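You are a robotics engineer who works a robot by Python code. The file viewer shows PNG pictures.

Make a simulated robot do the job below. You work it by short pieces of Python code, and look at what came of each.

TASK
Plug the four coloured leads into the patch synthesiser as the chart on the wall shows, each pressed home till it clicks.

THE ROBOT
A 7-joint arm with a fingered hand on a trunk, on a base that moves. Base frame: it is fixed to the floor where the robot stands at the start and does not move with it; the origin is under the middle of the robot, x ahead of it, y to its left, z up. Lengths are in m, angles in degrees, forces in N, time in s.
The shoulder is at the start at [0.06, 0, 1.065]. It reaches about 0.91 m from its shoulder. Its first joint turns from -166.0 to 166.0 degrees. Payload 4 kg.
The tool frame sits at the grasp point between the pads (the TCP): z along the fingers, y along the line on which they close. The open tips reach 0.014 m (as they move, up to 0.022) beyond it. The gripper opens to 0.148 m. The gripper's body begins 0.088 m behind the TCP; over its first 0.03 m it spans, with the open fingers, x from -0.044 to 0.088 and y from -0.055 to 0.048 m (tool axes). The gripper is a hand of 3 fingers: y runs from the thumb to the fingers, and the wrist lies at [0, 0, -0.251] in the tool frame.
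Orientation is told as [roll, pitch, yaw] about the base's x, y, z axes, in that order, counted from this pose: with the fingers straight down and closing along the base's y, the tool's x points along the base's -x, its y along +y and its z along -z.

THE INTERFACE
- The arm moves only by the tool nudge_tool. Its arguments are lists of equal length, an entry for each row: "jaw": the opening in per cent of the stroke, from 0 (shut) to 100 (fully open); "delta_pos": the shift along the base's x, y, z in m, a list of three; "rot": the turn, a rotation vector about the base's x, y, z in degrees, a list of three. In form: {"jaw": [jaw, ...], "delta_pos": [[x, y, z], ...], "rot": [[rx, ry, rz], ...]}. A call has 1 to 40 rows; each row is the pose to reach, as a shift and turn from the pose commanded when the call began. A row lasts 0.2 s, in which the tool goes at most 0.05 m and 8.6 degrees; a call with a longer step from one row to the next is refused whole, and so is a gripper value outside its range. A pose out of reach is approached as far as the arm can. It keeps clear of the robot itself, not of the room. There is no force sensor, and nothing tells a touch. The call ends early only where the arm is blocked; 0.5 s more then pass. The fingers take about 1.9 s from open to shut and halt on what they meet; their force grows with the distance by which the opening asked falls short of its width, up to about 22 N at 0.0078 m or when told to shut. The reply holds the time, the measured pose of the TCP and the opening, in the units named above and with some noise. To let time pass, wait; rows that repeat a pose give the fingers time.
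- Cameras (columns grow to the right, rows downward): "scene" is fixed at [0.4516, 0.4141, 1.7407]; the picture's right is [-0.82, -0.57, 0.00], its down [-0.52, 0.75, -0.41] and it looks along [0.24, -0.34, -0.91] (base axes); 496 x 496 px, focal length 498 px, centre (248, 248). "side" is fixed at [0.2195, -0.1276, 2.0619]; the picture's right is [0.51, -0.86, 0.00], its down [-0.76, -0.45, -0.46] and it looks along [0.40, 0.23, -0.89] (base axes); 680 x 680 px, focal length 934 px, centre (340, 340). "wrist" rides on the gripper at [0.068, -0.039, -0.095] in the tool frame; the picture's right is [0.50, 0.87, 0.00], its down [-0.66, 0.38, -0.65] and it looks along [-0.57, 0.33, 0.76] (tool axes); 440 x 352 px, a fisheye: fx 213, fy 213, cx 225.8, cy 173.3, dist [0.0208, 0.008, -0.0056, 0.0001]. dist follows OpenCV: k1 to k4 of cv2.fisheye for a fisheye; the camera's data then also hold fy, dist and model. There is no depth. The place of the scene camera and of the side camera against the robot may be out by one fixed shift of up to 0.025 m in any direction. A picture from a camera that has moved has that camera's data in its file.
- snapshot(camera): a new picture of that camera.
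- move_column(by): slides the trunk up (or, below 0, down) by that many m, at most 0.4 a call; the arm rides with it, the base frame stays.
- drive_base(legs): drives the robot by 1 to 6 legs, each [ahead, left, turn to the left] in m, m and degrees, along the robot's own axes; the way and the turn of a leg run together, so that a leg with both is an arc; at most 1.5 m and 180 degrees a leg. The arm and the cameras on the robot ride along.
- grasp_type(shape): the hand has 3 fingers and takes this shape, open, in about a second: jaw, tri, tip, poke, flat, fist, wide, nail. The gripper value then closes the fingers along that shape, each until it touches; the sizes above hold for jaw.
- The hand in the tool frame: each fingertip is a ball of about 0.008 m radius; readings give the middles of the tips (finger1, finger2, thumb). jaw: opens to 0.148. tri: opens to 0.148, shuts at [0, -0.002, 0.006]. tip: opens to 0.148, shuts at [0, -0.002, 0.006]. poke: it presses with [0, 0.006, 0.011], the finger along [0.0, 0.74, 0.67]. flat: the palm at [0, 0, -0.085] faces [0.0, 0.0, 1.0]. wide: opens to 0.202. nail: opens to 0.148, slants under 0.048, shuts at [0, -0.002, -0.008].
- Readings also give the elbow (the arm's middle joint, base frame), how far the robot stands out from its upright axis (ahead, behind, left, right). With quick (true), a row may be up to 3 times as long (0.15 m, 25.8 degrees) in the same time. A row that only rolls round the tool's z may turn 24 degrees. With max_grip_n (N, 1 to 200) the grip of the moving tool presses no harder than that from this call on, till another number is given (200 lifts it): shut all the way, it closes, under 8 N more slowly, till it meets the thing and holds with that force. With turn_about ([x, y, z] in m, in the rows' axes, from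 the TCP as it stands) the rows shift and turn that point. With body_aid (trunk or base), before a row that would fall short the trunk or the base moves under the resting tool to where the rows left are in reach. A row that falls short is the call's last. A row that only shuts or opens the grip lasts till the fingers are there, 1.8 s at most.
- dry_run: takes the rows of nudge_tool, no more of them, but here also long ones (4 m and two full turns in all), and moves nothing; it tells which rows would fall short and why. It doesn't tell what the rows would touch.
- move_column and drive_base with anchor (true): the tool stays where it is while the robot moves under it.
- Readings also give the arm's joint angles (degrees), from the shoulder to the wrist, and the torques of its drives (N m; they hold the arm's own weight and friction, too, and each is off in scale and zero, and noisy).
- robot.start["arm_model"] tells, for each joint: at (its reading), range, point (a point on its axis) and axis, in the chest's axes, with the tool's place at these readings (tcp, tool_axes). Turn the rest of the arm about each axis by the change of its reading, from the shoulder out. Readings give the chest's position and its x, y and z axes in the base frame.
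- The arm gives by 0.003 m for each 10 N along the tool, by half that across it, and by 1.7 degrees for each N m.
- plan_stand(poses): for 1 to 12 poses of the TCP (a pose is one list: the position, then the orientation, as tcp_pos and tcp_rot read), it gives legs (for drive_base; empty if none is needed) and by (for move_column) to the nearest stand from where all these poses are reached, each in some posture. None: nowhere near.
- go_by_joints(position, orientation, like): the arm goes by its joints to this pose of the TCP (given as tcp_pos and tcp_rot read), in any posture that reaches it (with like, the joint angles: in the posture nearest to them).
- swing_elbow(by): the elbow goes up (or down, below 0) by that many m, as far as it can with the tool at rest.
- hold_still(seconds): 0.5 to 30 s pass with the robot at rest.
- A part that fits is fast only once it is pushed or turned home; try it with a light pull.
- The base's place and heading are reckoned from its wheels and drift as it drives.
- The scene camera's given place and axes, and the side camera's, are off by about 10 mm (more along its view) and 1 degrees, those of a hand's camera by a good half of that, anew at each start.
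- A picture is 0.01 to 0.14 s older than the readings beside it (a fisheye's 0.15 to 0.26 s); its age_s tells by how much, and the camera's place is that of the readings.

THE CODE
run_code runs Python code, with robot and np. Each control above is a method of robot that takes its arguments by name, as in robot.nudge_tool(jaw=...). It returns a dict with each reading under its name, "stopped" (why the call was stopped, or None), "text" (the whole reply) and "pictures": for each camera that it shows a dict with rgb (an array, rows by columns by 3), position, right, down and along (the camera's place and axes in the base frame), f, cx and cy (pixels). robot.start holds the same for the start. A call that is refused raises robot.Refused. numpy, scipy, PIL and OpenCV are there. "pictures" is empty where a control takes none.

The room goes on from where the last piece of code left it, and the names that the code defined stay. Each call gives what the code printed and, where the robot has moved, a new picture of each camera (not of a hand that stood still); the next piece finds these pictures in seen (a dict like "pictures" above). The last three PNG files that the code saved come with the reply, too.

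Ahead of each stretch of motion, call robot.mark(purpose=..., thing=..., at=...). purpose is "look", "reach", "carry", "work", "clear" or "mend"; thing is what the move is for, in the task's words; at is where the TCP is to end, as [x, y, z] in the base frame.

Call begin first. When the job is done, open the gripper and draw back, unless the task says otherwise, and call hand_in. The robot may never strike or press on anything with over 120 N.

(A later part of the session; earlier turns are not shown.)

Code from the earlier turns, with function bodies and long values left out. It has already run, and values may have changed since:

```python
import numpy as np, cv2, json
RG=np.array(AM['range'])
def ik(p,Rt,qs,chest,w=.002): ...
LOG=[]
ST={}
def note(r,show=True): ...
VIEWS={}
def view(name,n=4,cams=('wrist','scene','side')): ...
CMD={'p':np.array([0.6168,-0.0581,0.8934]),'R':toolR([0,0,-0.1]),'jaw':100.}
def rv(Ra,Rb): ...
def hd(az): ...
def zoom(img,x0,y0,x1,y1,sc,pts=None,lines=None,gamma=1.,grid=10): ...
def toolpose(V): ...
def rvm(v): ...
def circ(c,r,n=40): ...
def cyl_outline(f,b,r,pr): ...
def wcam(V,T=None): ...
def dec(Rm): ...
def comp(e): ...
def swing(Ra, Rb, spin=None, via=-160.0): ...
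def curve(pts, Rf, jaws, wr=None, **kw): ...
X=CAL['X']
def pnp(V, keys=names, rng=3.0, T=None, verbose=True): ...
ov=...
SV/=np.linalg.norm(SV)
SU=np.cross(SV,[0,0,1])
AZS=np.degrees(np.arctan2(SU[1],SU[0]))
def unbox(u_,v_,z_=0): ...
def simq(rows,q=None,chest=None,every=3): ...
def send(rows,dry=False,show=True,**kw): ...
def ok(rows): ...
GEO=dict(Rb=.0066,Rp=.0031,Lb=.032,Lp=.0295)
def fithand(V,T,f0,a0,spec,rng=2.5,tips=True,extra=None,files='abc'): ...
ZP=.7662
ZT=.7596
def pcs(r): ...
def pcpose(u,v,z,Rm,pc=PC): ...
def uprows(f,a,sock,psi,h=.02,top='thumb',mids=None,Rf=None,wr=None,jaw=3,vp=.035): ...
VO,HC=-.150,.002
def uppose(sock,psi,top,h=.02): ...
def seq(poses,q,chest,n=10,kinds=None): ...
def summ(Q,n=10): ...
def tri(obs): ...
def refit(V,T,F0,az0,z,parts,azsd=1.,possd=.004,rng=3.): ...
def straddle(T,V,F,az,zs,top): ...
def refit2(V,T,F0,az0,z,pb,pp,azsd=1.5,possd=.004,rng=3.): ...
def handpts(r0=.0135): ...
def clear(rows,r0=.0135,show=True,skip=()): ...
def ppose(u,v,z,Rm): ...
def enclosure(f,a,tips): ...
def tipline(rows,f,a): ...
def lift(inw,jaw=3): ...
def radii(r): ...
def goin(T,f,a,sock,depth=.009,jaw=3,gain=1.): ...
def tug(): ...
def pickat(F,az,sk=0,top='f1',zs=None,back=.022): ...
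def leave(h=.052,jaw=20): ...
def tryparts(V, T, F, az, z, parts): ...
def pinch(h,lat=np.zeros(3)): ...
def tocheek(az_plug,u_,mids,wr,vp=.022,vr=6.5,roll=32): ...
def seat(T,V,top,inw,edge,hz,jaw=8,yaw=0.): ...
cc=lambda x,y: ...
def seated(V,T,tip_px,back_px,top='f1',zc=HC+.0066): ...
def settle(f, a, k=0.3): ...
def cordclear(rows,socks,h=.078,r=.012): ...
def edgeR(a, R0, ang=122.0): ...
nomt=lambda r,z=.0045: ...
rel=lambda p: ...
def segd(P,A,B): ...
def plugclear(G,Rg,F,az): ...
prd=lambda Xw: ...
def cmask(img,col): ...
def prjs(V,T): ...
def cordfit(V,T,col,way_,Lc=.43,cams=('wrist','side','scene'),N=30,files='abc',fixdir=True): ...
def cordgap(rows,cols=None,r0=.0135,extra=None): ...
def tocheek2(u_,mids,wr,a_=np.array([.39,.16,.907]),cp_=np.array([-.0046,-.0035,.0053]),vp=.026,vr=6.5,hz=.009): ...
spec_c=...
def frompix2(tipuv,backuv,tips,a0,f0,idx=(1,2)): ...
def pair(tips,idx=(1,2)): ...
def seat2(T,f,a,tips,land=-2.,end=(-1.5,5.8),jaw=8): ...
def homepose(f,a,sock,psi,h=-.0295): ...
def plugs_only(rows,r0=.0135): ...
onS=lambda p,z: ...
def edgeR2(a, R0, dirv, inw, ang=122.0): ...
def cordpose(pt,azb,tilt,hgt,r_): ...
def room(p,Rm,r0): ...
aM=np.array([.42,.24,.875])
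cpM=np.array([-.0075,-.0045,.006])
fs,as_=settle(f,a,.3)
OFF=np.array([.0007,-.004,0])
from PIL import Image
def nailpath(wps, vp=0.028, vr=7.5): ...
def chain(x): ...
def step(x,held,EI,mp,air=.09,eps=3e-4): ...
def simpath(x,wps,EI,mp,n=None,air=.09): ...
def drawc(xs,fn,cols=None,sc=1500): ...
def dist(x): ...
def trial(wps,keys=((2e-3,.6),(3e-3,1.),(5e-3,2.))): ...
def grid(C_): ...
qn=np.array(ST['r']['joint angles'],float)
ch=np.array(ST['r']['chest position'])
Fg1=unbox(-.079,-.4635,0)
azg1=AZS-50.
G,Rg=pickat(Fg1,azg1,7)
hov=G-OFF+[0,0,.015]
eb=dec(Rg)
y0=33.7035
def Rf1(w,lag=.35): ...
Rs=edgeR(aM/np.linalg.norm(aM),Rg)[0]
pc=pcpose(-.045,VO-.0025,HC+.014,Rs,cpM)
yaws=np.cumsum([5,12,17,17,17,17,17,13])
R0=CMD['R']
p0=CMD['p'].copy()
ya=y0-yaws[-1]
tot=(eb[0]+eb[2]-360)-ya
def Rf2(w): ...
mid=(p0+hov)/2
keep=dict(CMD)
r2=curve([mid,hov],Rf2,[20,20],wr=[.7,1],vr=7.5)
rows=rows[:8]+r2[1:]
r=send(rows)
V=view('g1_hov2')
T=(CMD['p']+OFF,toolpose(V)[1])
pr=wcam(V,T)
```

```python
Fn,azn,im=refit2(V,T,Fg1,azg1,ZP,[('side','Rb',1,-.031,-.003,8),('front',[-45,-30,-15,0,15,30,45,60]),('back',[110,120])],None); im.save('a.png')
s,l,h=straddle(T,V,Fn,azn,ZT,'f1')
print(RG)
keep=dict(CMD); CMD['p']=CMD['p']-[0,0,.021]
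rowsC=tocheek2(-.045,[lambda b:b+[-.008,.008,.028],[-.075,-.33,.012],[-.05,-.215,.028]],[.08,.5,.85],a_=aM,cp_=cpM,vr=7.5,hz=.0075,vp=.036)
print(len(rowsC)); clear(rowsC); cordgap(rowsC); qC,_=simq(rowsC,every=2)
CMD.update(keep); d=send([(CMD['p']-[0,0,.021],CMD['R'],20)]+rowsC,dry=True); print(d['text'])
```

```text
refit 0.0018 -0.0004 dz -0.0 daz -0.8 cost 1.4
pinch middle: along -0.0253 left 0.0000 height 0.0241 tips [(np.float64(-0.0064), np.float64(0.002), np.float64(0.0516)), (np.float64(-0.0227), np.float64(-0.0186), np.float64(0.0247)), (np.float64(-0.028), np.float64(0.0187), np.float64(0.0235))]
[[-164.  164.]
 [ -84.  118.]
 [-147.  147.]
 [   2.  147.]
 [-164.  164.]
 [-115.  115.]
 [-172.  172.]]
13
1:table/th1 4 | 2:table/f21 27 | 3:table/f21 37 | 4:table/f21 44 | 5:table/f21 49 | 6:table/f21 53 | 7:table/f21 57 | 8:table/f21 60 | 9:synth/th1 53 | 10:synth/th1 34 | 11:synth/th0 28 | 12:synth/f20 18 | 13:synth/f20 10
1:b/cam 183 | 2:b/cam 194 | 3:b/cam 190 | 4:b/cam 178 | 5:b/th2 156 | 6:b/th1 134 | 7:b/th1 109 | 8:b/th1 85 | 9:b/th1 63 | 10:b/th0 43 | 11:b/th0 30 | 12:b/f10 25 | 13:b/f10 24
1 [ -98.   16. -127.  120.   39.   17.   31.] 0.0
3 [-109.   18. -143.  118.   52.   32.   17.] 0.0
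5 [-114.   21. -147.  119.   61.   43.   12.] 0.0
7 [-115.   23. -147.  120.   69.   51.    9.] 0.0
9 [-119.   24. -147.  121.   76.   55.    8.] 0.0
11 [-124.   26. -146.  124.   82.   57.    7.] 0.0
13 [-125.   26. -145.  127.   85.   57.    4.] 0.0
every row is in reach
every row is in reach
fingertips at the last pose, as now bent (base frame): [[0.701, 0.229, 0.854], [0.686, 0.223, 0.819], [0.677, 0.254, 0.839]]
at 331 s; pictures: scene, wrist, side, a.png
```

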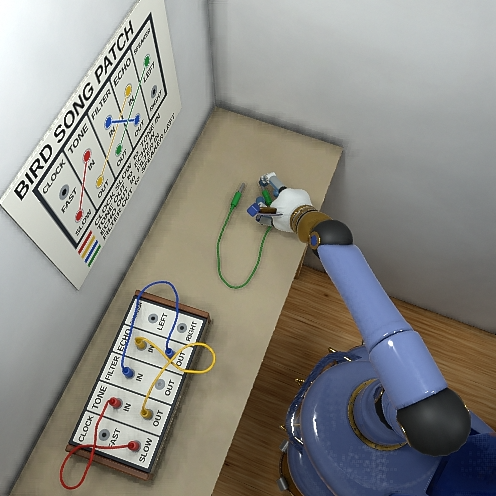

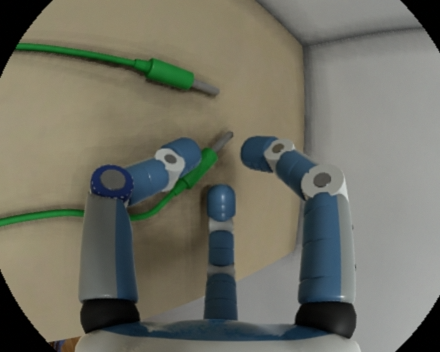

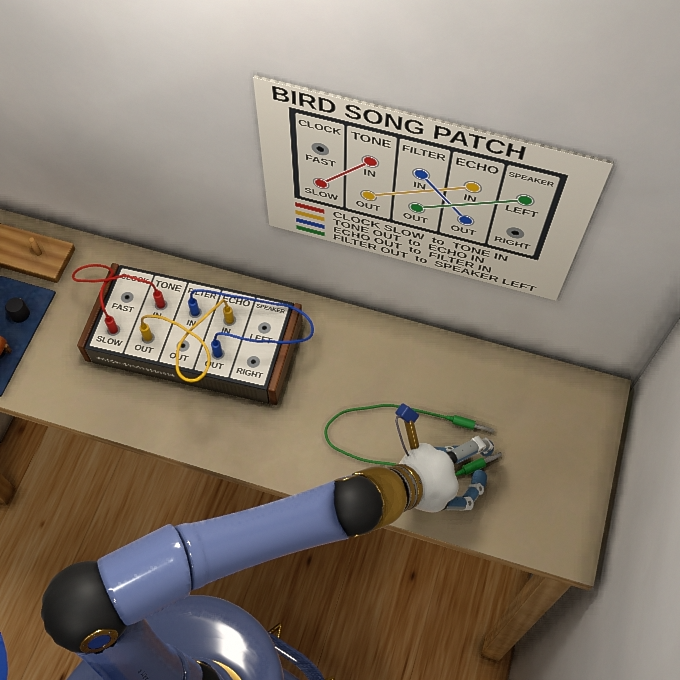

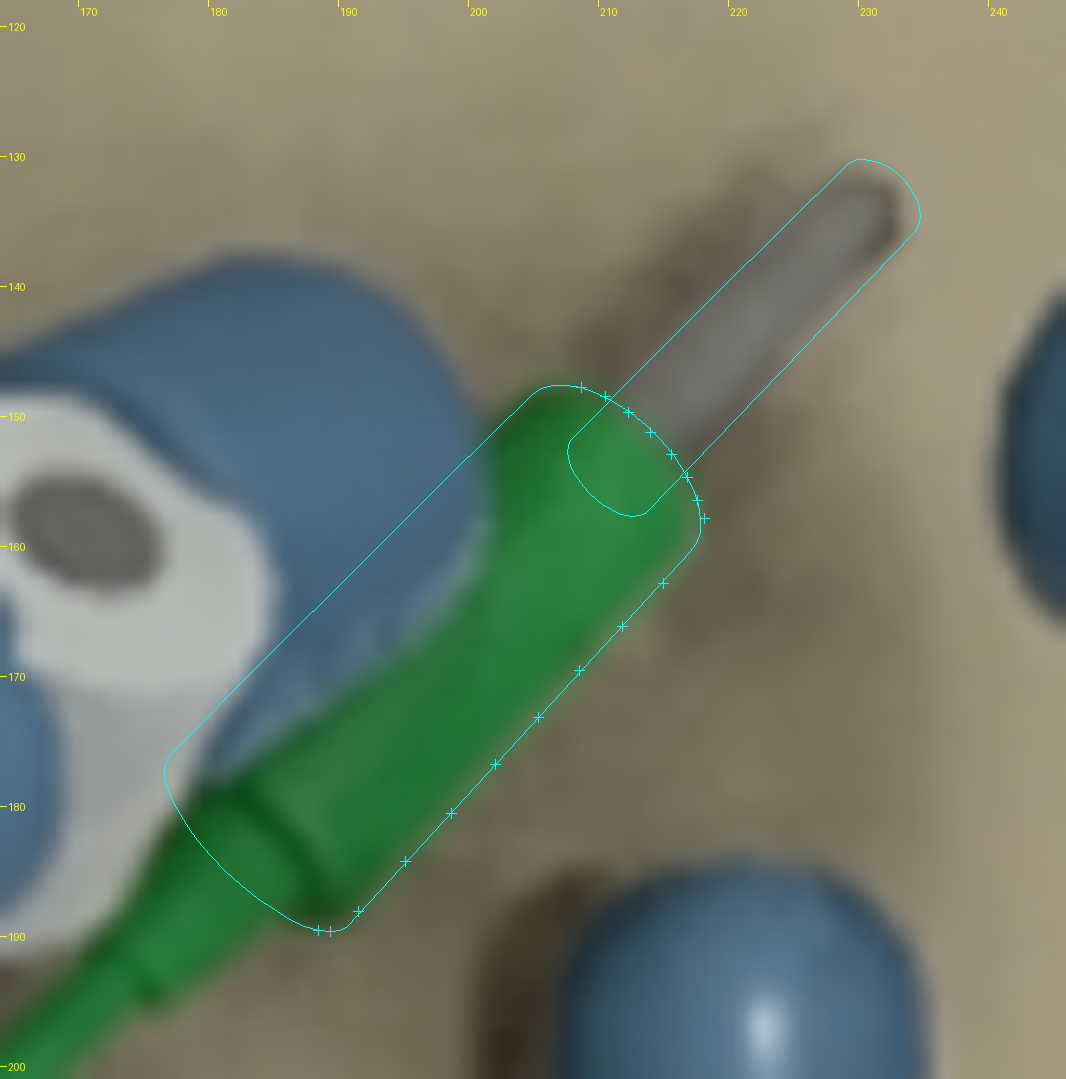

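```python
print(fs,as_)
for psi in range(140,260,10): print(psi,plugs_only([homepose(fs,as_,'LEFT',AZS+psi)]),room(*[homepose(fs,as_,'LEFT',AZS+psi)[0]+OFF,homepose(fs,as_,'LEFT',AZS+psi)[1]],.0135))
keep=dict(CMD); CMD.update(p=rowsC[-1][0]+[0,0,.09]-.03*SU,R=rowsC[-1][1],jaw=3)
c=np.array(ST['r']['chest position'])+[0,0,.065]; q_,e=ik(CMD['p'],CMD['R'],qC,c); print(q_.round(0),e)
psi=AZS+180
ru,Ri=uprows(fs,as_,'LEFT',psi,h=.016,top='f1',mids=[unbox(-.05,-.15,.13),unbox(.0,-.125,.125)],Rf=lambda Ri:swing(CMD['R'],Ri,spin=psi-20,via=-160),wr=[.35,.8,1,1],vp=.028)
print(len(ru)); simq(ru,q_,c); clear(ru); cordgap(ru)
CMD.update(keep)
```

```text
[0.0039 0.0003 0.0265] [0.2574 0.1427 0.9557]
140 {'TIN': 99, 'SLOW': 99, 'EOUT': 0, 'FIN': 62, 'EIN': 22, 'TOUT': 99} wall f22 70 synth f10 10
150 {'TIN': 99, 'SLOW': 99, 'EOUT': 4, 'FIN': 65, 'EIN': 20, 'TOUT': 99} wall f22 76 synth f10 10
160 {'TIN': 99, 'SLOW': 99, 'EOUT': 13, 'FIN': 59, 'EIN': 14, 'TOUT': 99} wall f22 82 synth f10 10
170 {'TIN': 99, 'SLOW': 99, 'EOUT': 23, 'FIN': 55, 'EIN': 9, 'TOUT': 99} wall f22 89 synth f10 10
180 {'TIN': 99, 'SLOW': 99, 'EOUT': 34, 'FIN': 52, 'EIN': 5, 'TOUT': 99} wall th2 92 synth f10 10
190 {'TIN': 99, 'SLOW': 99, 'EOUT': 43, 'FIN': 52, 'EIN': 3, 'TOUT': 99} wall th2 85 synth f10 10
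200 {'TIN': 99, 'SLOW': 99, 'EOUT': 38, 'FIN': 53, 'EIN': 4, 'TOUT': 99} wall th2 79 synth f10 10
210 {'TIN': 99, 'SLOW': 99, 'EOUT': 33, 'FIN': 56, 'EIN': 7, 'TOUT': 99} wall th2 73 synth f10 10
220 {'TIN': 99, 'SLOW': 99, 'EOUT': 29, 'FIN': 60, 'EIN': 11, 'TOUT': 99} wall th2 69 synth f10 10
230 {'TIN': 99, 'SLOW': 99, 'EOUT': 26, 'FIN': 65, 'EIN': 16, 'TOUT': 99} wall th2 65 synth f10 10
240 {'TIN': 99, 'SLOW': 99, 'EOUT': 26, 'FIN': 71, 'EIN': 21, 'TOUT': 99} wall cam 58 synth f10 10
250 {'TIN': 99, 'SLOW': 99, 'EOUT': 27, 'FIN': 76, 'EIN': 27, 'TOUT': 99} wall cam 40 synth f10 10
[-116.   35. -147.  127.   84.   70.    8.] 0.0004844174491987609
33
1 [-116.   35. -147.  126.   84.   70.    6.] 0.0
4 [-115.   34. -145.  121.   78.   69.   -6.] 0.0
7 [-115.   33. -143.  116.   72.   68.  -19.] 0.0
10 [-115.   31. -139.  110.   64.   67.  -32.] 0.0
13 [-114.   29. -135.  104.   57.   67.  -44.] 0.0
16 [-113.   25. -130.   98.   48.   67.  -56.] 0.0
19 [-111.   20. -121.   92.   38.   68.  -67.] 0.0
22 [-104.   14. -106.   85.   26.   70.  -77.] 0.0
25 [-83.  15. -85.  77.  25.  76. -94.] 0.0
28 [ -69.   21.  -74.   68.   28.   84. -114.] 0.0
31 [ -60.   25.  -67.   62.   29.   89. -133.] 0.0
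33 [ -63.   25.  -67.   69.   28.   83. -134.] 0.0
1:synth/f21 88 | 2:synth/f21 91 | 3:synth/f21 96 | 4:synth/f21 100 | 5:synth/f20 105 | 6:synth/th1 106 | 7:synth/th1 105 | 8:synth/th1 104 | 9:synth/th1 103 | 10:synth/th1 102 | 11:synth/th1 102 | 12:synth/th1 101 | 13:synth/th1 101 | 14:synth/th1 101 | 15:synth/th1 102 | 16:synth/th1 103 | 17:EOUT/f10 101 | 18:EOUT/f11 98 | 19:EOUT/f11 94 | 20:EOUT/f11 92 | 21:EOUT/f11 89 | 22:EOUT/f11 87 | 23:EOUT/f11 85 | 24:EOUT/f11 83 | 25:EOUT/f11 82 | 26:EOUT/f11 81 | 27:EOUT/f11 79 | 28:EOUT/f11 78 | 29:EOUT/f11 76 | 30:EIN/f20 72 | 31:EIN/f20 61 | 32:EIN/f20 44 | 33:EIN/f20 36
1:y/th1 48 | 2:y/th1 48 | 3:y/th1 47 | 4:y/th1 47 | 5:y/th1 48 | 6:y/th1 49 | 7:y/th1 50 | 8:y/th1 52 | 9:y/th1 54 | 10:y/th1 57 | 11:y/th1 60 | 12:y/cam 60 | 13:y/cam 57 | 14:y/cam 55 | 15:y/cam 54 | 16:y/cam 55 | 17:y/cam 55 | 18:y/f11 53 | 19:y/f11 50 | 20:y/f11 48 | 21:y/f11 46 | 22:y/f11 44 | 23:y/f11 43 | 24:y/f12 42 | 25:y/f12 42 | 26:y/f12 43 | 27:b/f11 42 | 28:b/f11 40 | 29:b/f11 37 | 30:b/f11 34 | 31:b/f11 27 | 32:b/f11 11 | 33:b/f11 4
at 331 s; pictures: none, as the robot has not moved
```

```python
r=pinch(h+.0008,lat=-l*hd(azn+90)+(-.0245-s)*hd(azn)); print(radii(r))
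V=view('g1_pinch',cams=('wrist',)); zoom(V['wrist']['f32'],140,90,300,250,6).save('a.png')
```

```text
t 332.2 err mm [-1.  -1.3  4.5] deg [ 0.1 -0.3 -0. ] w 0.0216 tips [[8.7, 3.5, 0.8], [-12.1, 8.4, 3.5], [0.0, -13.5, 3.5]] 
  q [-99.0, 15.4, -127.6, 121.5, 40.2, 15.3, 29.1] tau [1.34, -1.09, -2.56, -3.05, -0.23, -0.12, -0.02]
[0.0094 0.0147 0.0135]
at 332 s; pictures: scene, wrist, side, a.png
```

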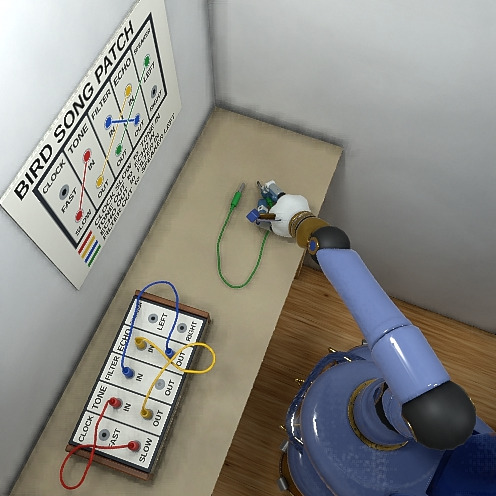

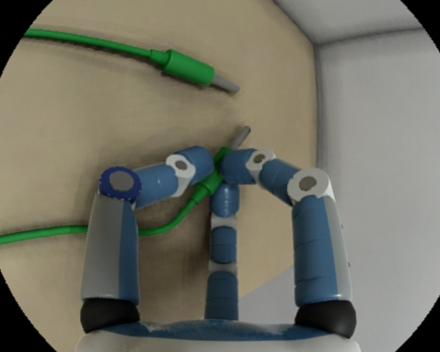

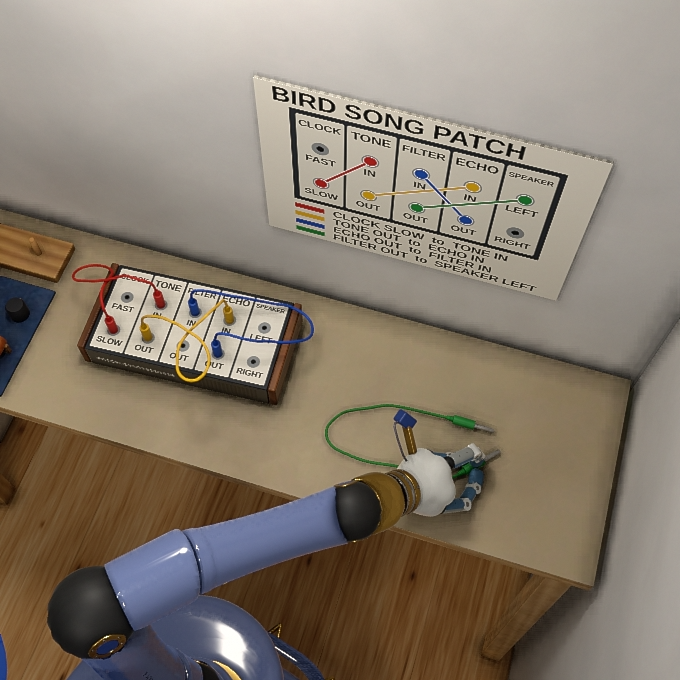

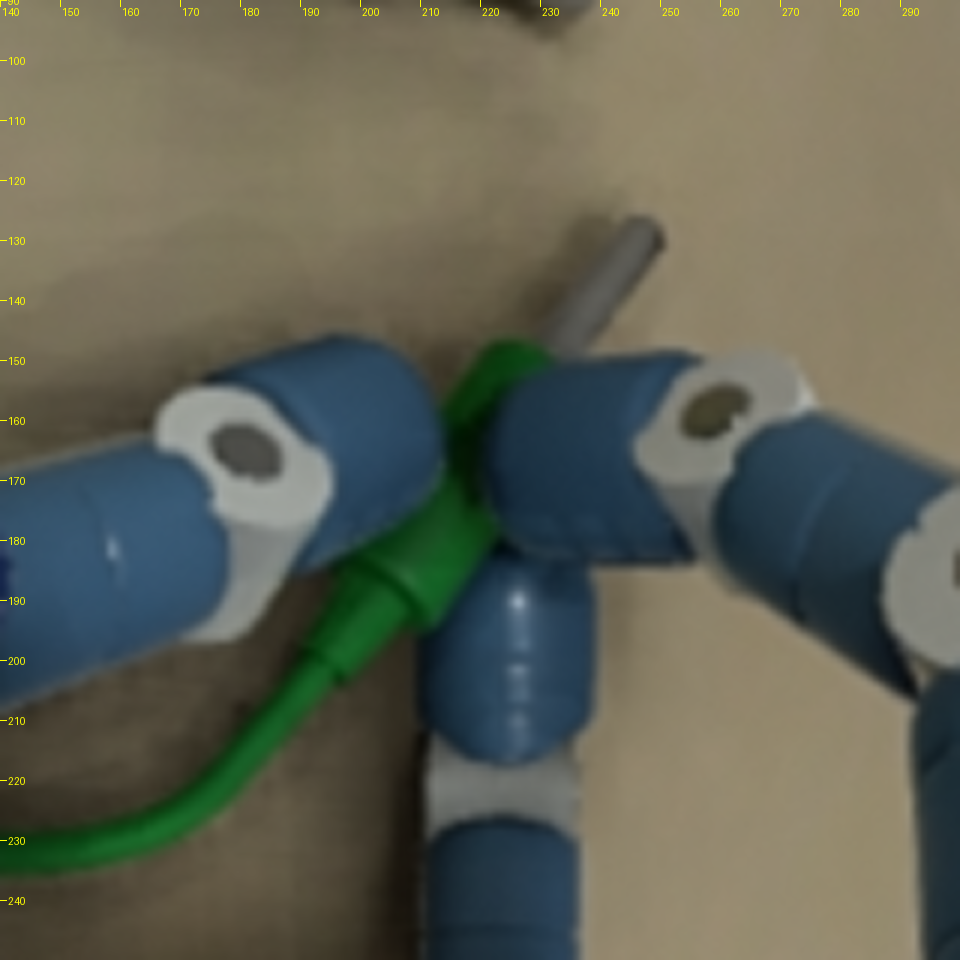

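```python
for L in LOG:
    if 'cmd' in L and L['cmd']['jaw']==8 and L['tcp_pos'][2]<.785: print(L['time_s'],((np.array(L['tcp_pos'])-L['cmd']['p'])*1000).round(1),radii(L).round(4),[t[2] for t in L['fingertips']],round(L['tcp_pos'][2],4))
rowsC=tocheek2(-.045,[lambda b:b+[-.008,.008,.03],[-.075,-.33,.015],[-.05,-.215,.028]],[.08,.5,.85],a_=aM,cp_=cpM,vr=7.5,hz=.0075,vp=.034)
print(len(rowsC),[round(np.linalg.norm(b[0]-a[0])*1000) for a,b in zip([(CMD['p'],)]+rowsC,rowsC)],[round(np.linalg.norm(rv(b[1],a[1])),1) for a,b in zip(rowsC,rowsC[1:])]); clear(rowsC); print(ok(rowsC))
```

```text
166.0 [-0.8 -1.3  1.6] [0.0078 0.0138 0.0141] [0.0007, 0.0036, 0.0035] 0.7771
191.2 [0.1 0.5 1.8] [0.0073 0.0152 0.0145] [0.0013, 0.0046, 0.0034] 0.7769
231.5 [0.6 0.3 2.1] [0.0074 0.0135 0.0144] [0.0013, 0.0047, 0.0039] 0.7763
276.6 [-0.8  0.9  3.6] [0.0071 0.0146 0.0132] [0.0011, 0.0044, 0.0042] 0.7766
332.2 [-1.  -1.3  4.5] [0.0094 0.0147 0.0135] [0.0008, 0.0035, 0.0035] 0.7777
13 [7, 29, 26, 33, 35, 31, 30, 31, 30, 32, 27, 13, 9] [np.float64(5.2), np.float64(5.7), np.float64(5.9), np.float64(5.8), np.float64(5.3), np.float64(5.0), np.float64(4.8), np.float64(4.5), np.float64(4.1), np.float64(3.5), np.float64(2.1), np.float64(0.0)]
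1:table/f21 3 | 2:table/f21 27 | 3:table/f21 38 | 4:table/f21 46 | 5:table/f21 51 | 6:table/f21 55 | 7:table/f21 58 | 8:table/f21 60 | 9:synth/th1 55 | 10:synth/th1 36 | 11:synth/th0 28 | 12:synth/f20 18 | 13:synth/f20 10
every row is in reach
True
at 332 s; pictures: scene, wrist, side
```

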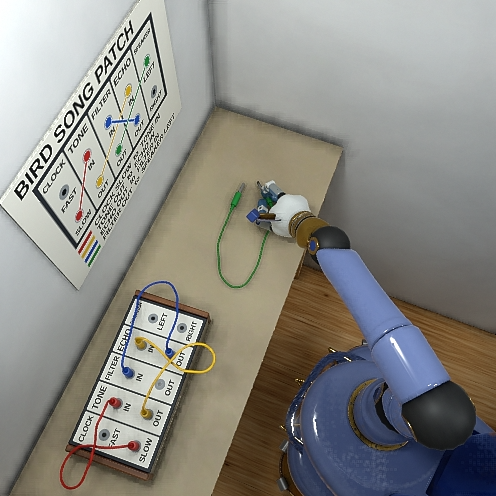

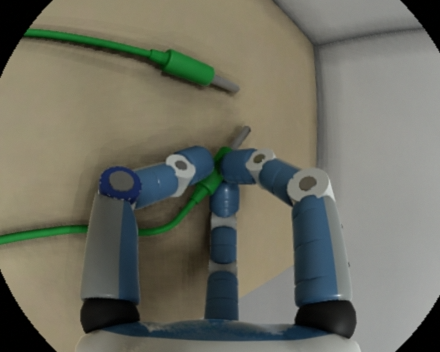

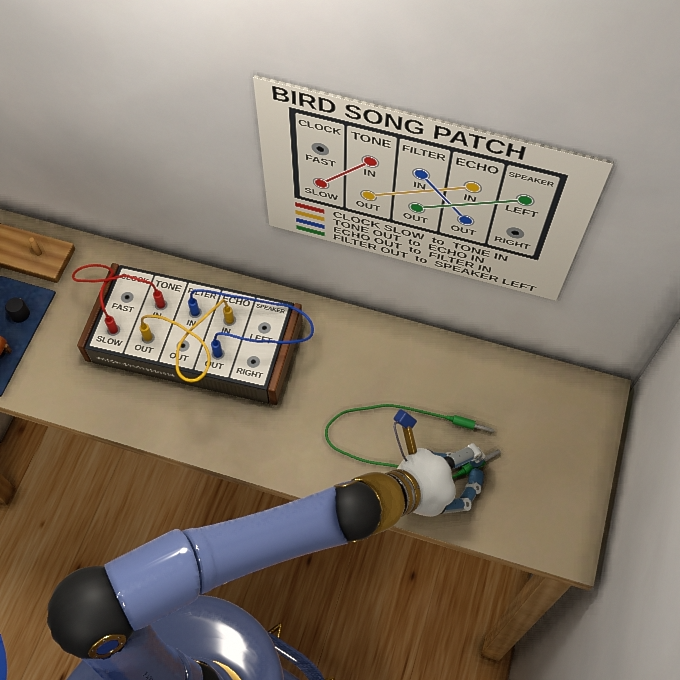

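```python
print(list(VIEWS)[-45:])
tips=np.array(V['r']['fingertips'])
T=(CMD['p']+OFF+[0,0,.004],toolpose(V)[1]); f0=(Fn-T[0])@T[1]; a0=hd(azn)@T[1]
f,a=frompix2(np.array([247.5,128.5]),np.array([204,189.5]),tips,a0,f0); print(f,a,a0)
ov(V,f,a).save('a.png'); w=tips-f; print(np.linalg.norm(w-np.outer(w@a,a),axis=1),w@a); enclosure(f,a,tips)
```

```text
['v84', 'v85', 'v86', 'v87', 'v88', 'v89', 'v90', 'v91', 'v92', 'v93', 'v94', 'v95', 'v96', 'v97', 'v98', 'v99', 'v100', 'v101', 'v102', 'v103', 'v104', 'v105', 'v106', 'v107', 'v108', 'v109', 'v110', 'v111', 'v112', 'v113', 'v114', 'v115', 'v116', 'v117', 'v118', 'g_start', 'g1_hover', 'g1_low', 'g1_up', 'g1_c1', 'g1_c2', 'g1_c3', 'g1_down', 'g1_hov2', 'g1_pinch']
[0.0037 0.0043 0.0234] [0.4499 0.3097 0.8377] [0.4206 0.3998 0.8144]
[0.0158 0.0125 0.0126] [-0.0169 -0.0225 -0.0238]
gaps between the tips, round the barrel [188.  78.  94.]
at 332 s; pictures: a.png
```

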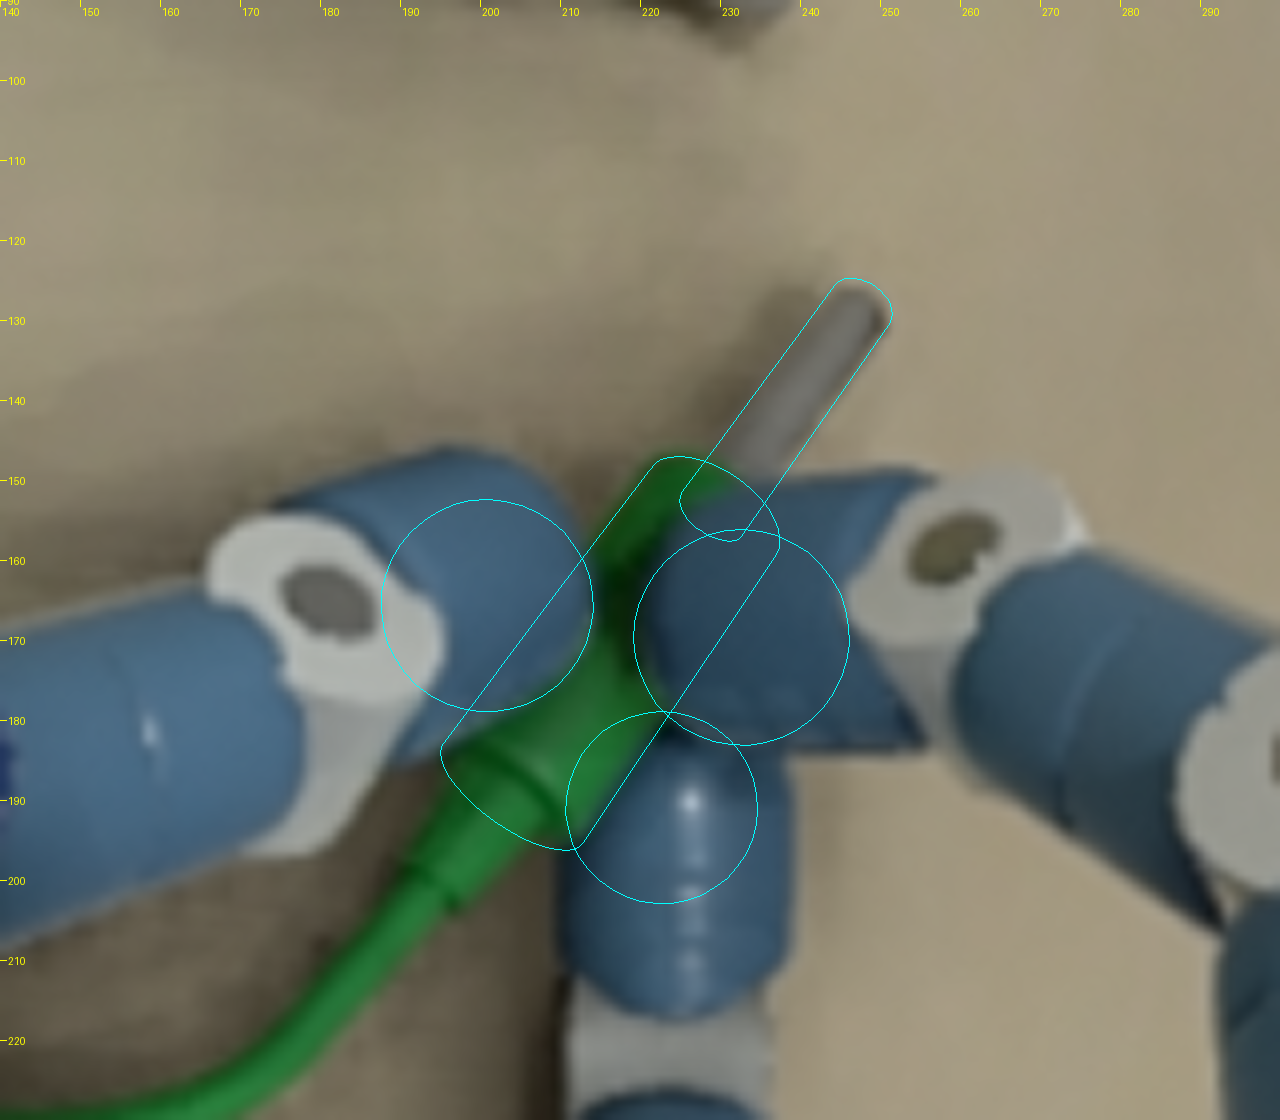

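```python
ims=[]
for k,Vv in VIEWS.items():
    if 'r' in Vv and Vv['r']['time_s'] in(166.0,191.2,231.5,276.6,332.2) and 'wrist' in Vv: print(k,Vv['r']['time_s']); ims.append(zoom(Vv['wrist']['f32'],170,115,280,220,5,gamma=.8))
im=Image.new('RGB',(550*3,525*2))
for i,a_ in enumerate(ims[:6]): im.paste(a_,((i%3)*550,(i//3)*525))
im.save('a.png')
```

```text
v55 166.0
v65 191.2
v87 231.5
v107 276.6
g1_pinch 332.2
at 332 s; pictures: a.png
```

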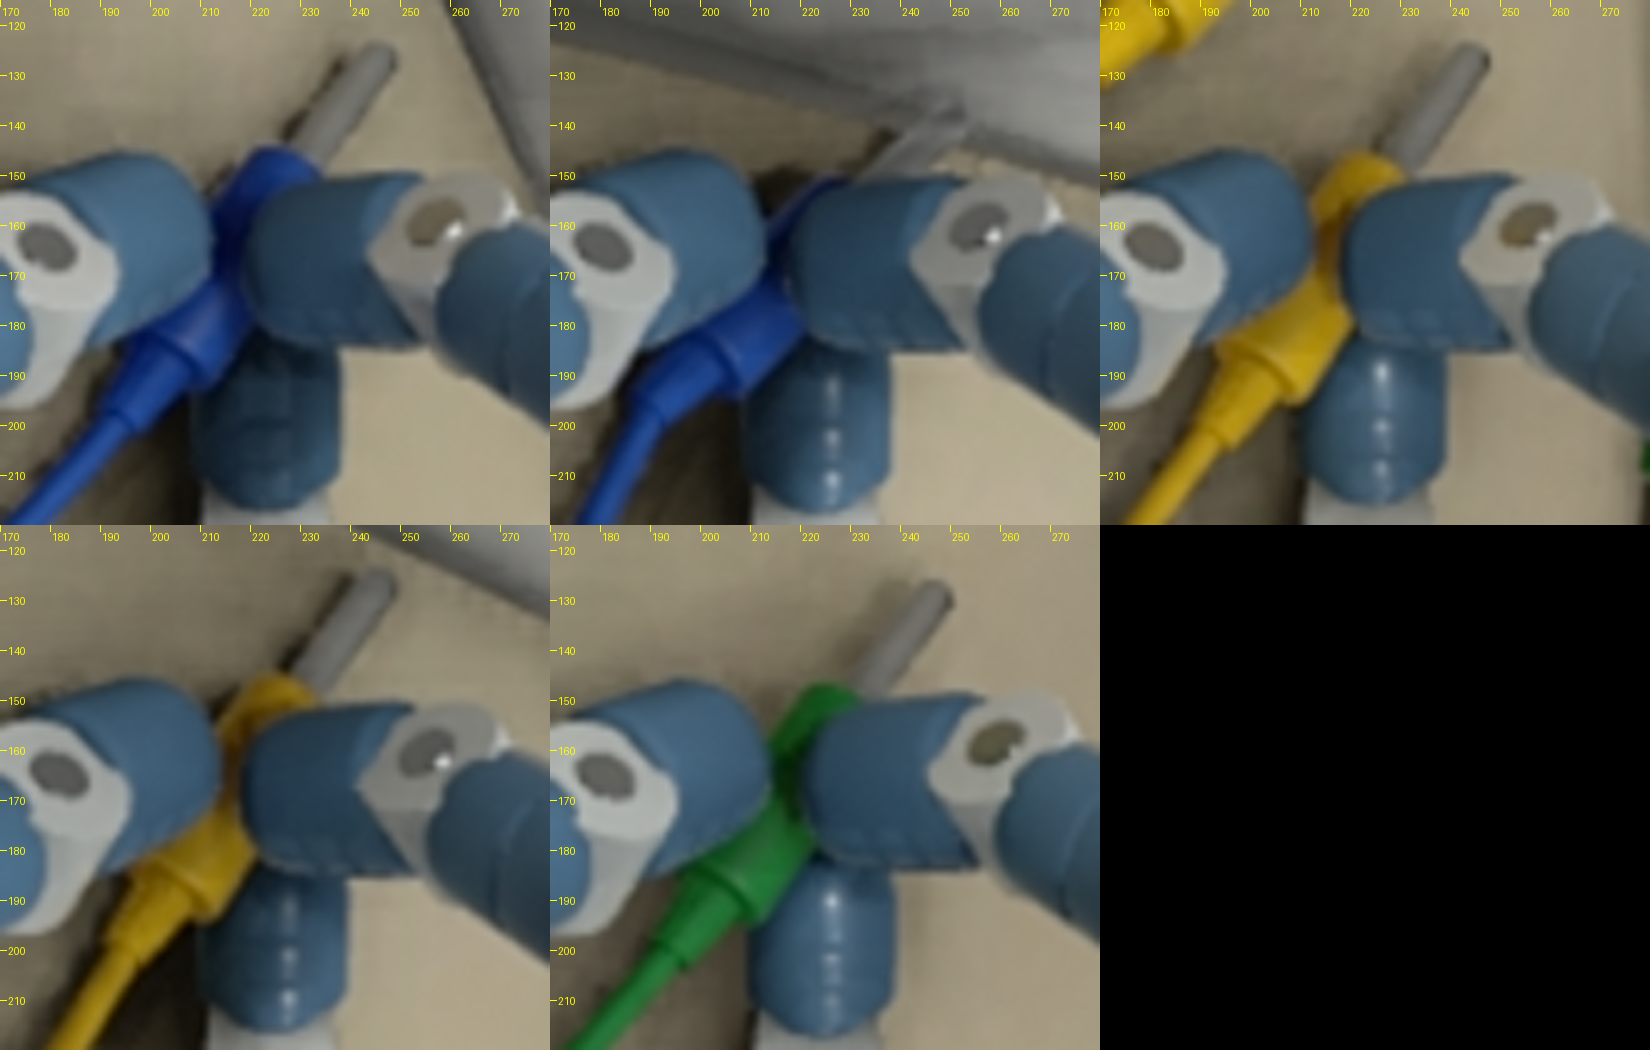

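```python
robot.mark(purpose='carry',thing='green lead',at=[float(v) for v in rowsC[-1][0]])
r=send(rowsC)
V=view('g1_cheek'); print(radii(r)); zoom(V['wrist']['f32'],140,90,300,250,6).save('a.png'); zoom(V['scene']['f32'],120,170,330,380,4,grid=20).save('b.png')
```

```text
t 335.2 err mm [-2.6 -1.2 -0.2] deg [-0.1  0.   0.1] w 0.0151 tips [[9.1, 4.6, 3.7], [-13.0, 7.9, 6.1], [-0.1, -13.7, 5.3]] 
  q [-106.8, 34.7, -136.3, 127.6, 91.3, 69.9, 3.1] tau [0.31, -3.92, -3.35, -6.49, 0.9, 0.16, 0.12]
[0.0102 0.0152 0.0137]
at 336 s; pictures: scene, wrist, side, a.png, b.png
```

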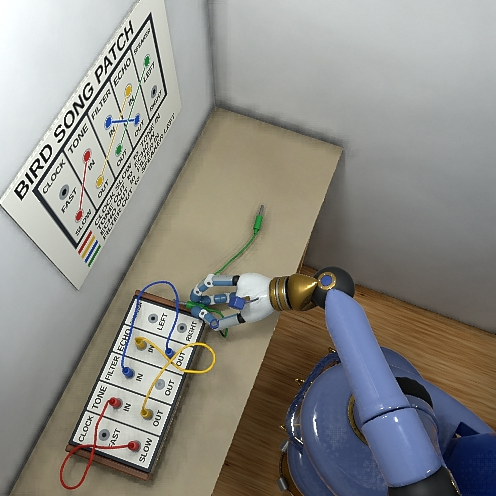

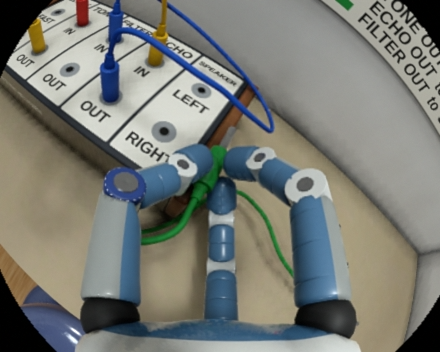

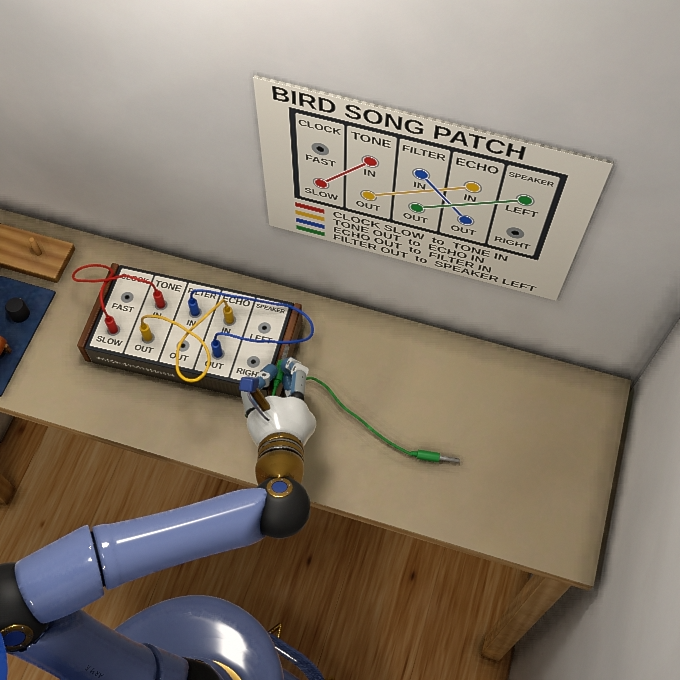

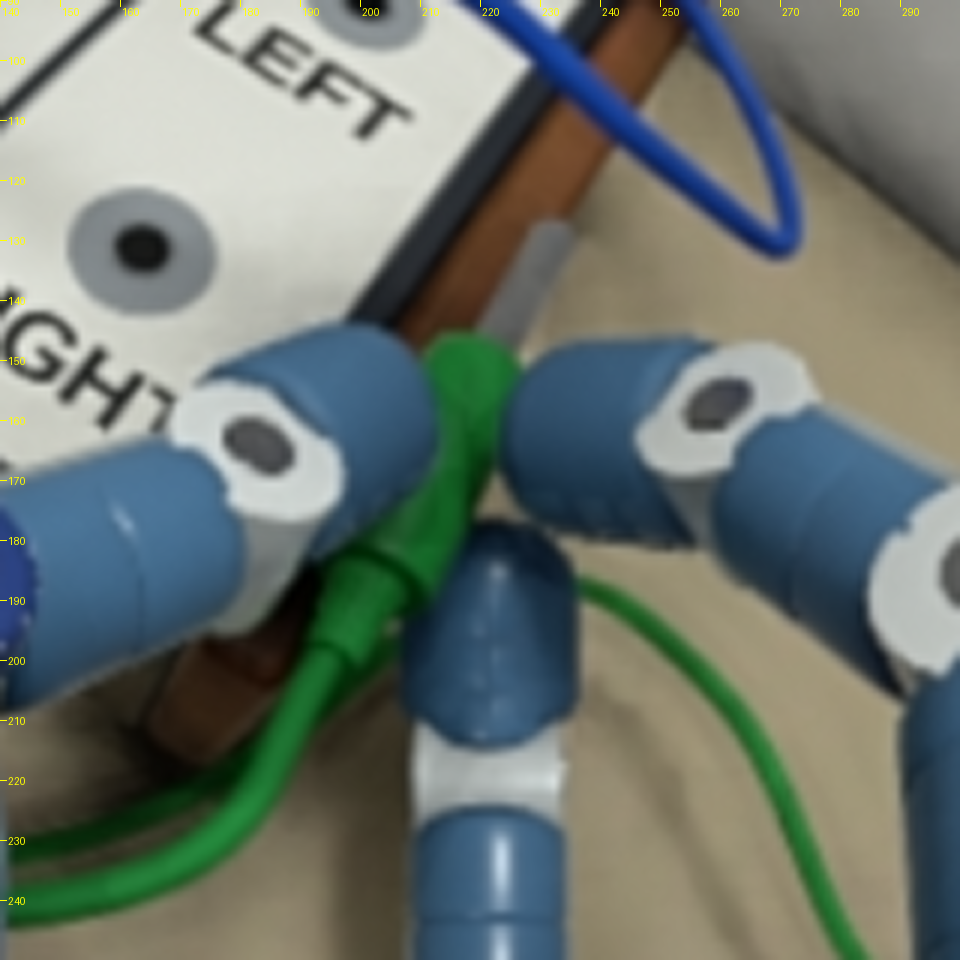

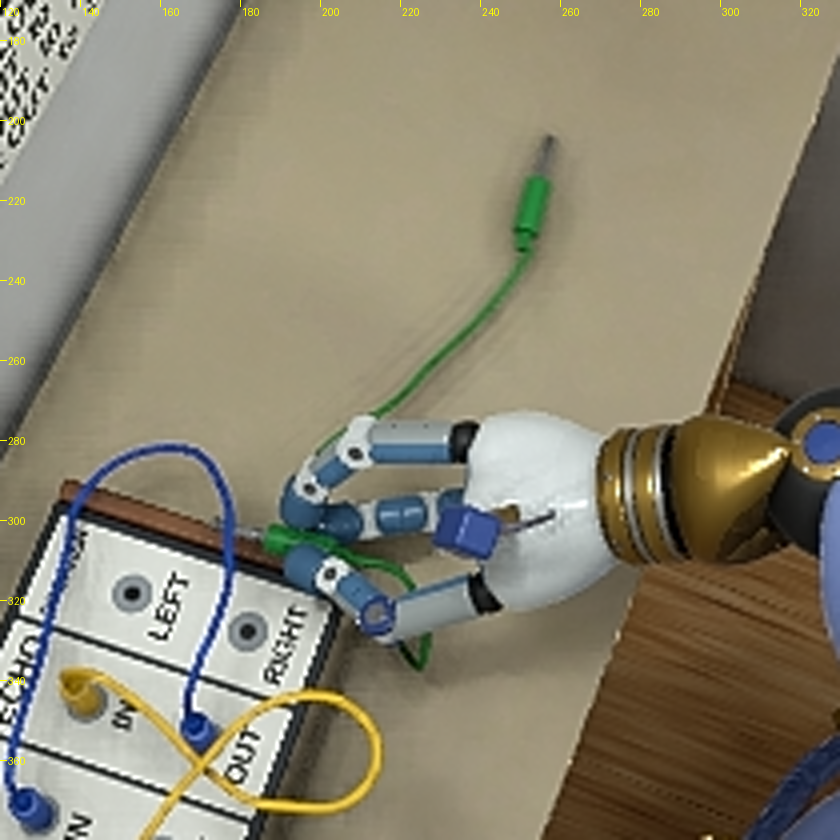

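```python
T=pnp(V); print('T-CMD',(T[0]-CMD['p'])*1000)
tips=np.array(V['r']['fingertips'])
f,a=frompix2(np.array([232.5,128.5]),np.array([201,187.5]),tips,aM/np.linalg.norm(aM),np.array([.002,.001,.026])); print(f,a)
f,a=fithand(V,T,f,a,spec_c,tips=False,extra=pair(tips)); enclosure(f,a,tips)
rowsS=seat2(T,f,a,tips); 
cp=f+((tips[1:]-f)@a).mean()*a; print('cp',cp,rel(T[0]+T[1]@cp),'axis box',((T[1]@a)@SU).round(3),((T[1]@a)@SV).round(3),(T[1]@a)[2].round(3))
off=T[0]-CMD['p']
for p,Rm,_ in rowsS:
    Rw=Rm@CMD['R'].T@T[1]; print(rel(p+off+Rw@cp),[rel(p+off+Rw@t).tolist() for t in tips],round(np.linalg.norm(rv(Rm,CMD['R'])),1))
```

```text
pnp ['FAST', 'FIN', 'EIN', 'LEFT', 'TOUT', 'FOUT', 'EOUT', 'RIGHT'] shift mm [-0.2 -3.4  0.7] deg [0.14 0.1  0.06] cost 2.5
T-CMD [-1.8939 -5.7341 -0.6854]
[-0.0022 -0.0002  0.0289] [0.3299 0.2078 0.9208]
f [-0.0021  0.0002  0.0299] a [0.3259 0.1996 0.9241] theta 22.5 tip [0.0076 0.0061 0.0571] cost 18.5 tip dist [0.021  0.013  0.0136] axial [-0.0197 -0.024  -0.0248]
gaps between the tips, round the barrel [ 77. 217.  66.]
cp [-0.01   -0.0047  0.0073] [-47.9  -3.   10.6] axis box 0.994 0.049 -0.102
[-47.9  -2.3   9.3] [[-42.4, -12.0, 27.7], [-47.4, -14.8, 6.0], [-48.1, 6.1, 20.0]] 4.2
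[-47.9  -2.    6.8] [[-43.2, -11.8, 25.4], [-47.5, -14.5, 3.5], [-48.4, 6.4, 17.4]] 6.5
[-47.9  -0.6   3.7] [[-43.2, -10.4, 22.2], [-47.5, -13.1, 0.3], [-48.4, 7.8, 14.3]] 6.5
[-47.9   0.8   1. ] [[-43.2, -9.0, 19.6], [-47.5, -11.7, -2.3], [-48.4, 9.2, 11.7]] 6.5
[-47.9   2.2  -1.6] [[-43.2, -7.6, 17.0], [-47.5, -10.3, -4.9], [-48.4, 10.6, 9.0]] 6.5
[-47.9   3.7  -4.2] [[-43.2, -6.2, 14.3], [-47.5, -8.9, -7.6], [-48.4, 12.1, 6.4]] 6.5
at 336 s; pictures: a.png
```

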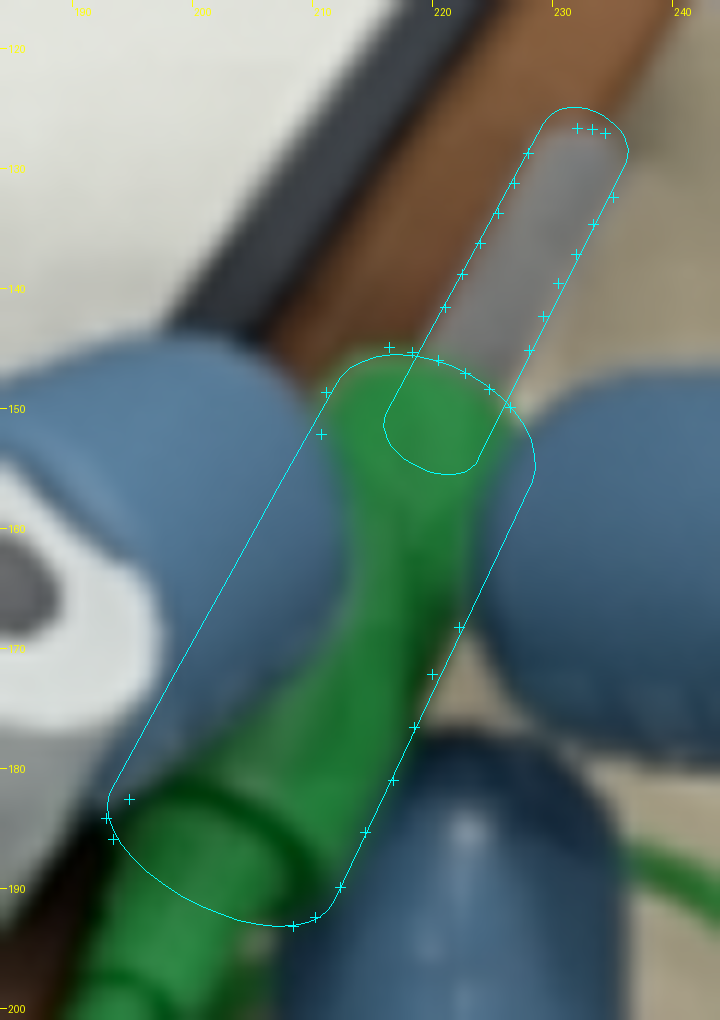

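```python
robot.mark(purpose='work',thing='green lead',at=[float(v) for v in rowsS[-1][0]])
r=send(rowsS,max_grip_n=4); print(radii(r))
V=view('g1_seat'); zoom(V['wrist']['f32'],140,90,300,250,6).save('a.png')
```

```text
t 337.4 err mm [-0.4 -1.5  3.1] deg [ 0.2  0.  -0.3] w 0.0151 tips [[10.7, 5.5, 3.8], [-11.1, 8.2, 4.9], [-0.1, -13.7, 5.3]] 
  q [-105.2, 40.4, -134.4, 135.3, 103.0, 70.5, -3.1] tau [-0.58, -3.99, -2.17, -4.64, 0.12, 0.39, 0.07]
[0.012  0.0138 0.0137]
at 338 s; pictures: scene, wrist, side, a.png
```

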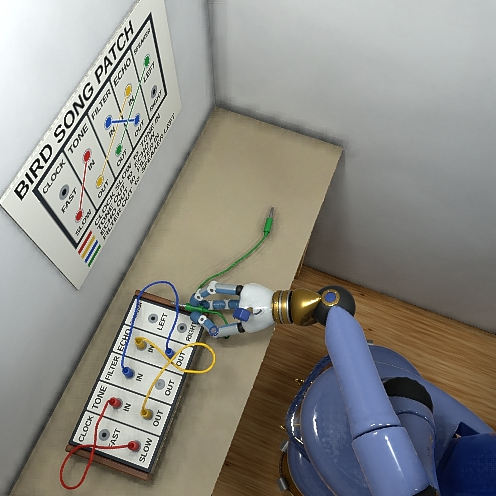

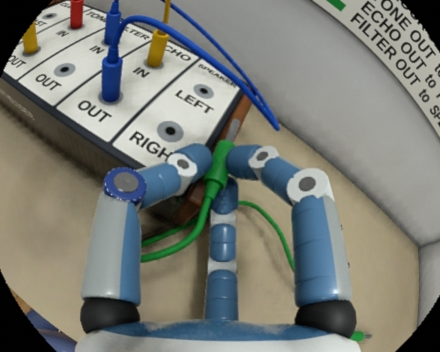

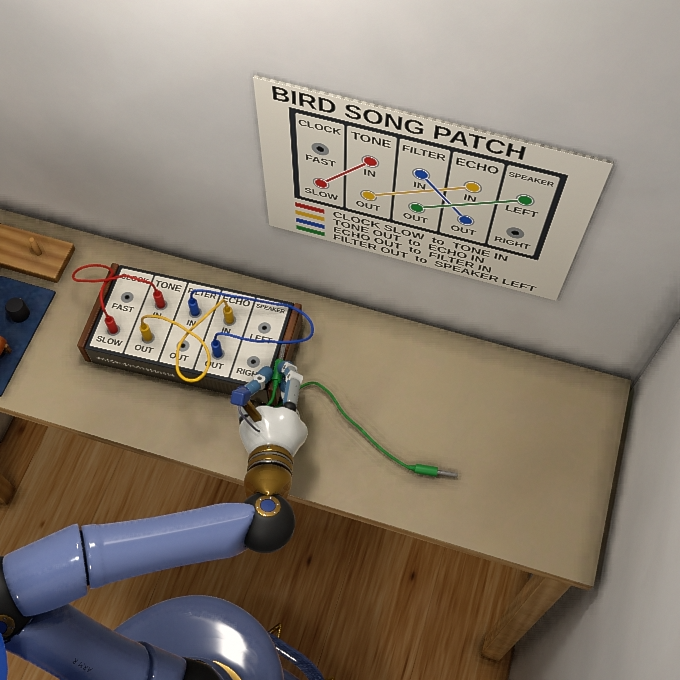

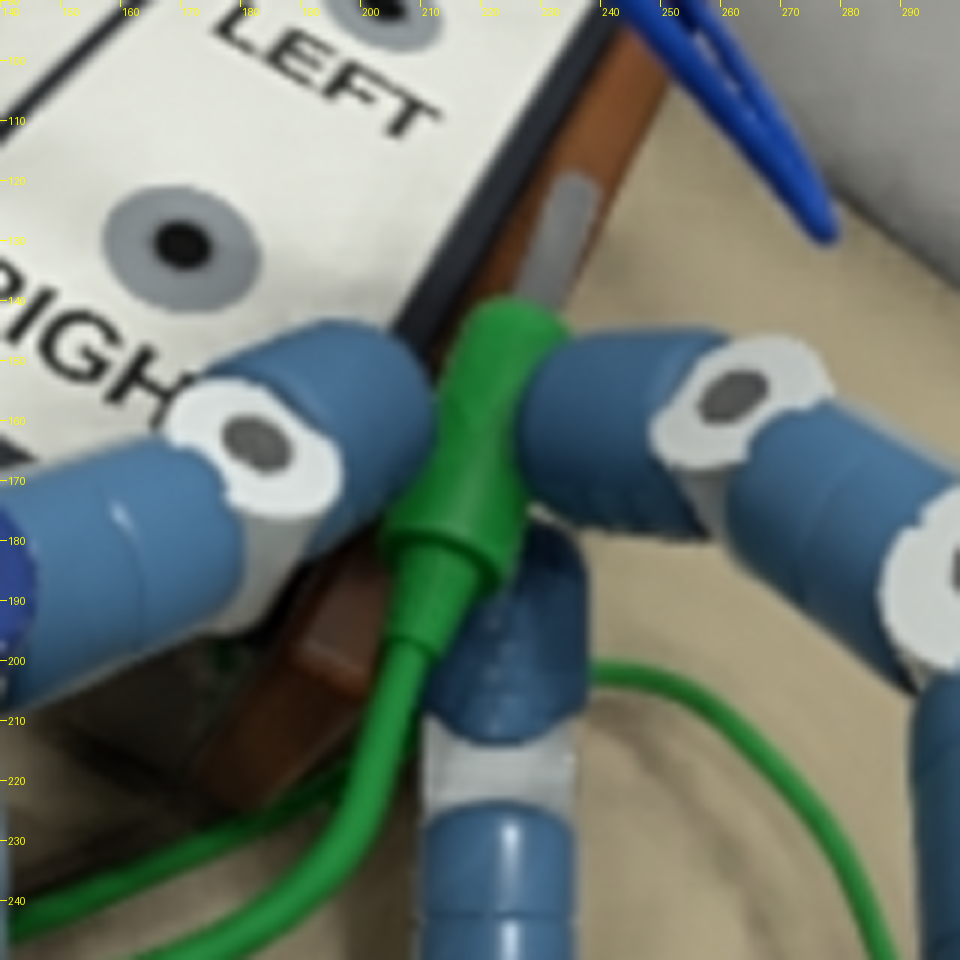

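```python
p0=CMD['p'].copy(); Rm=CMD['R']
rowsL=lift(SV)[:3]+[(p0-.003*SV-.014*SU+[0,0,.017],Rm,3),(p0-.004*SV-.03*SU+[0,0,.026],Rm,3),(p0-.004*SV-.036*SU+[0,0,.031],Rm,3)]
cordgap(rowsL,extra=(np.array([.004,.002,.028]),np.array([.28,.16,.946])))
robot.mark(purpose='carry',thing='green lead',at=[float(v) for v in X['LEFT']+[0,0,.065]])
r=send(rowsL,max_grip_n=12); print(radii(r))
V=view('g1_lift'); zoom(V['wrist']['f32'],140,90,300,250,6).save('a.png'); zoom(V['scene']['f32'],120,170,330,380,4,grid=20).save('b.png')
```

```text
1:b/plug 26 | 2:b/plug 23 | 3:b/plug 18 | 4:b/plug 13 | 5:b/plug 14 | 6:b/plug 16
t 339.3 err mm [-1.4 -2.6  0.3] deg [0.1 0.2 0. ] w 0.0157 tips [[10.5, 4.6, 4.1], [-11.0, 7.3, 5.3], [-0.1, -13.7, 5.3]] 
  q [-107.1, 43.7, -144.8, 134.6, 95.8, 77.0, 2.2] tau [0.34, -5.0, -3.36, -6.39, 1.15, 0.05, 0.02]
[0.0115 0.0132 0.0137]
at 339 s; pictures: scene, wrist, side, a.png, b.png
```

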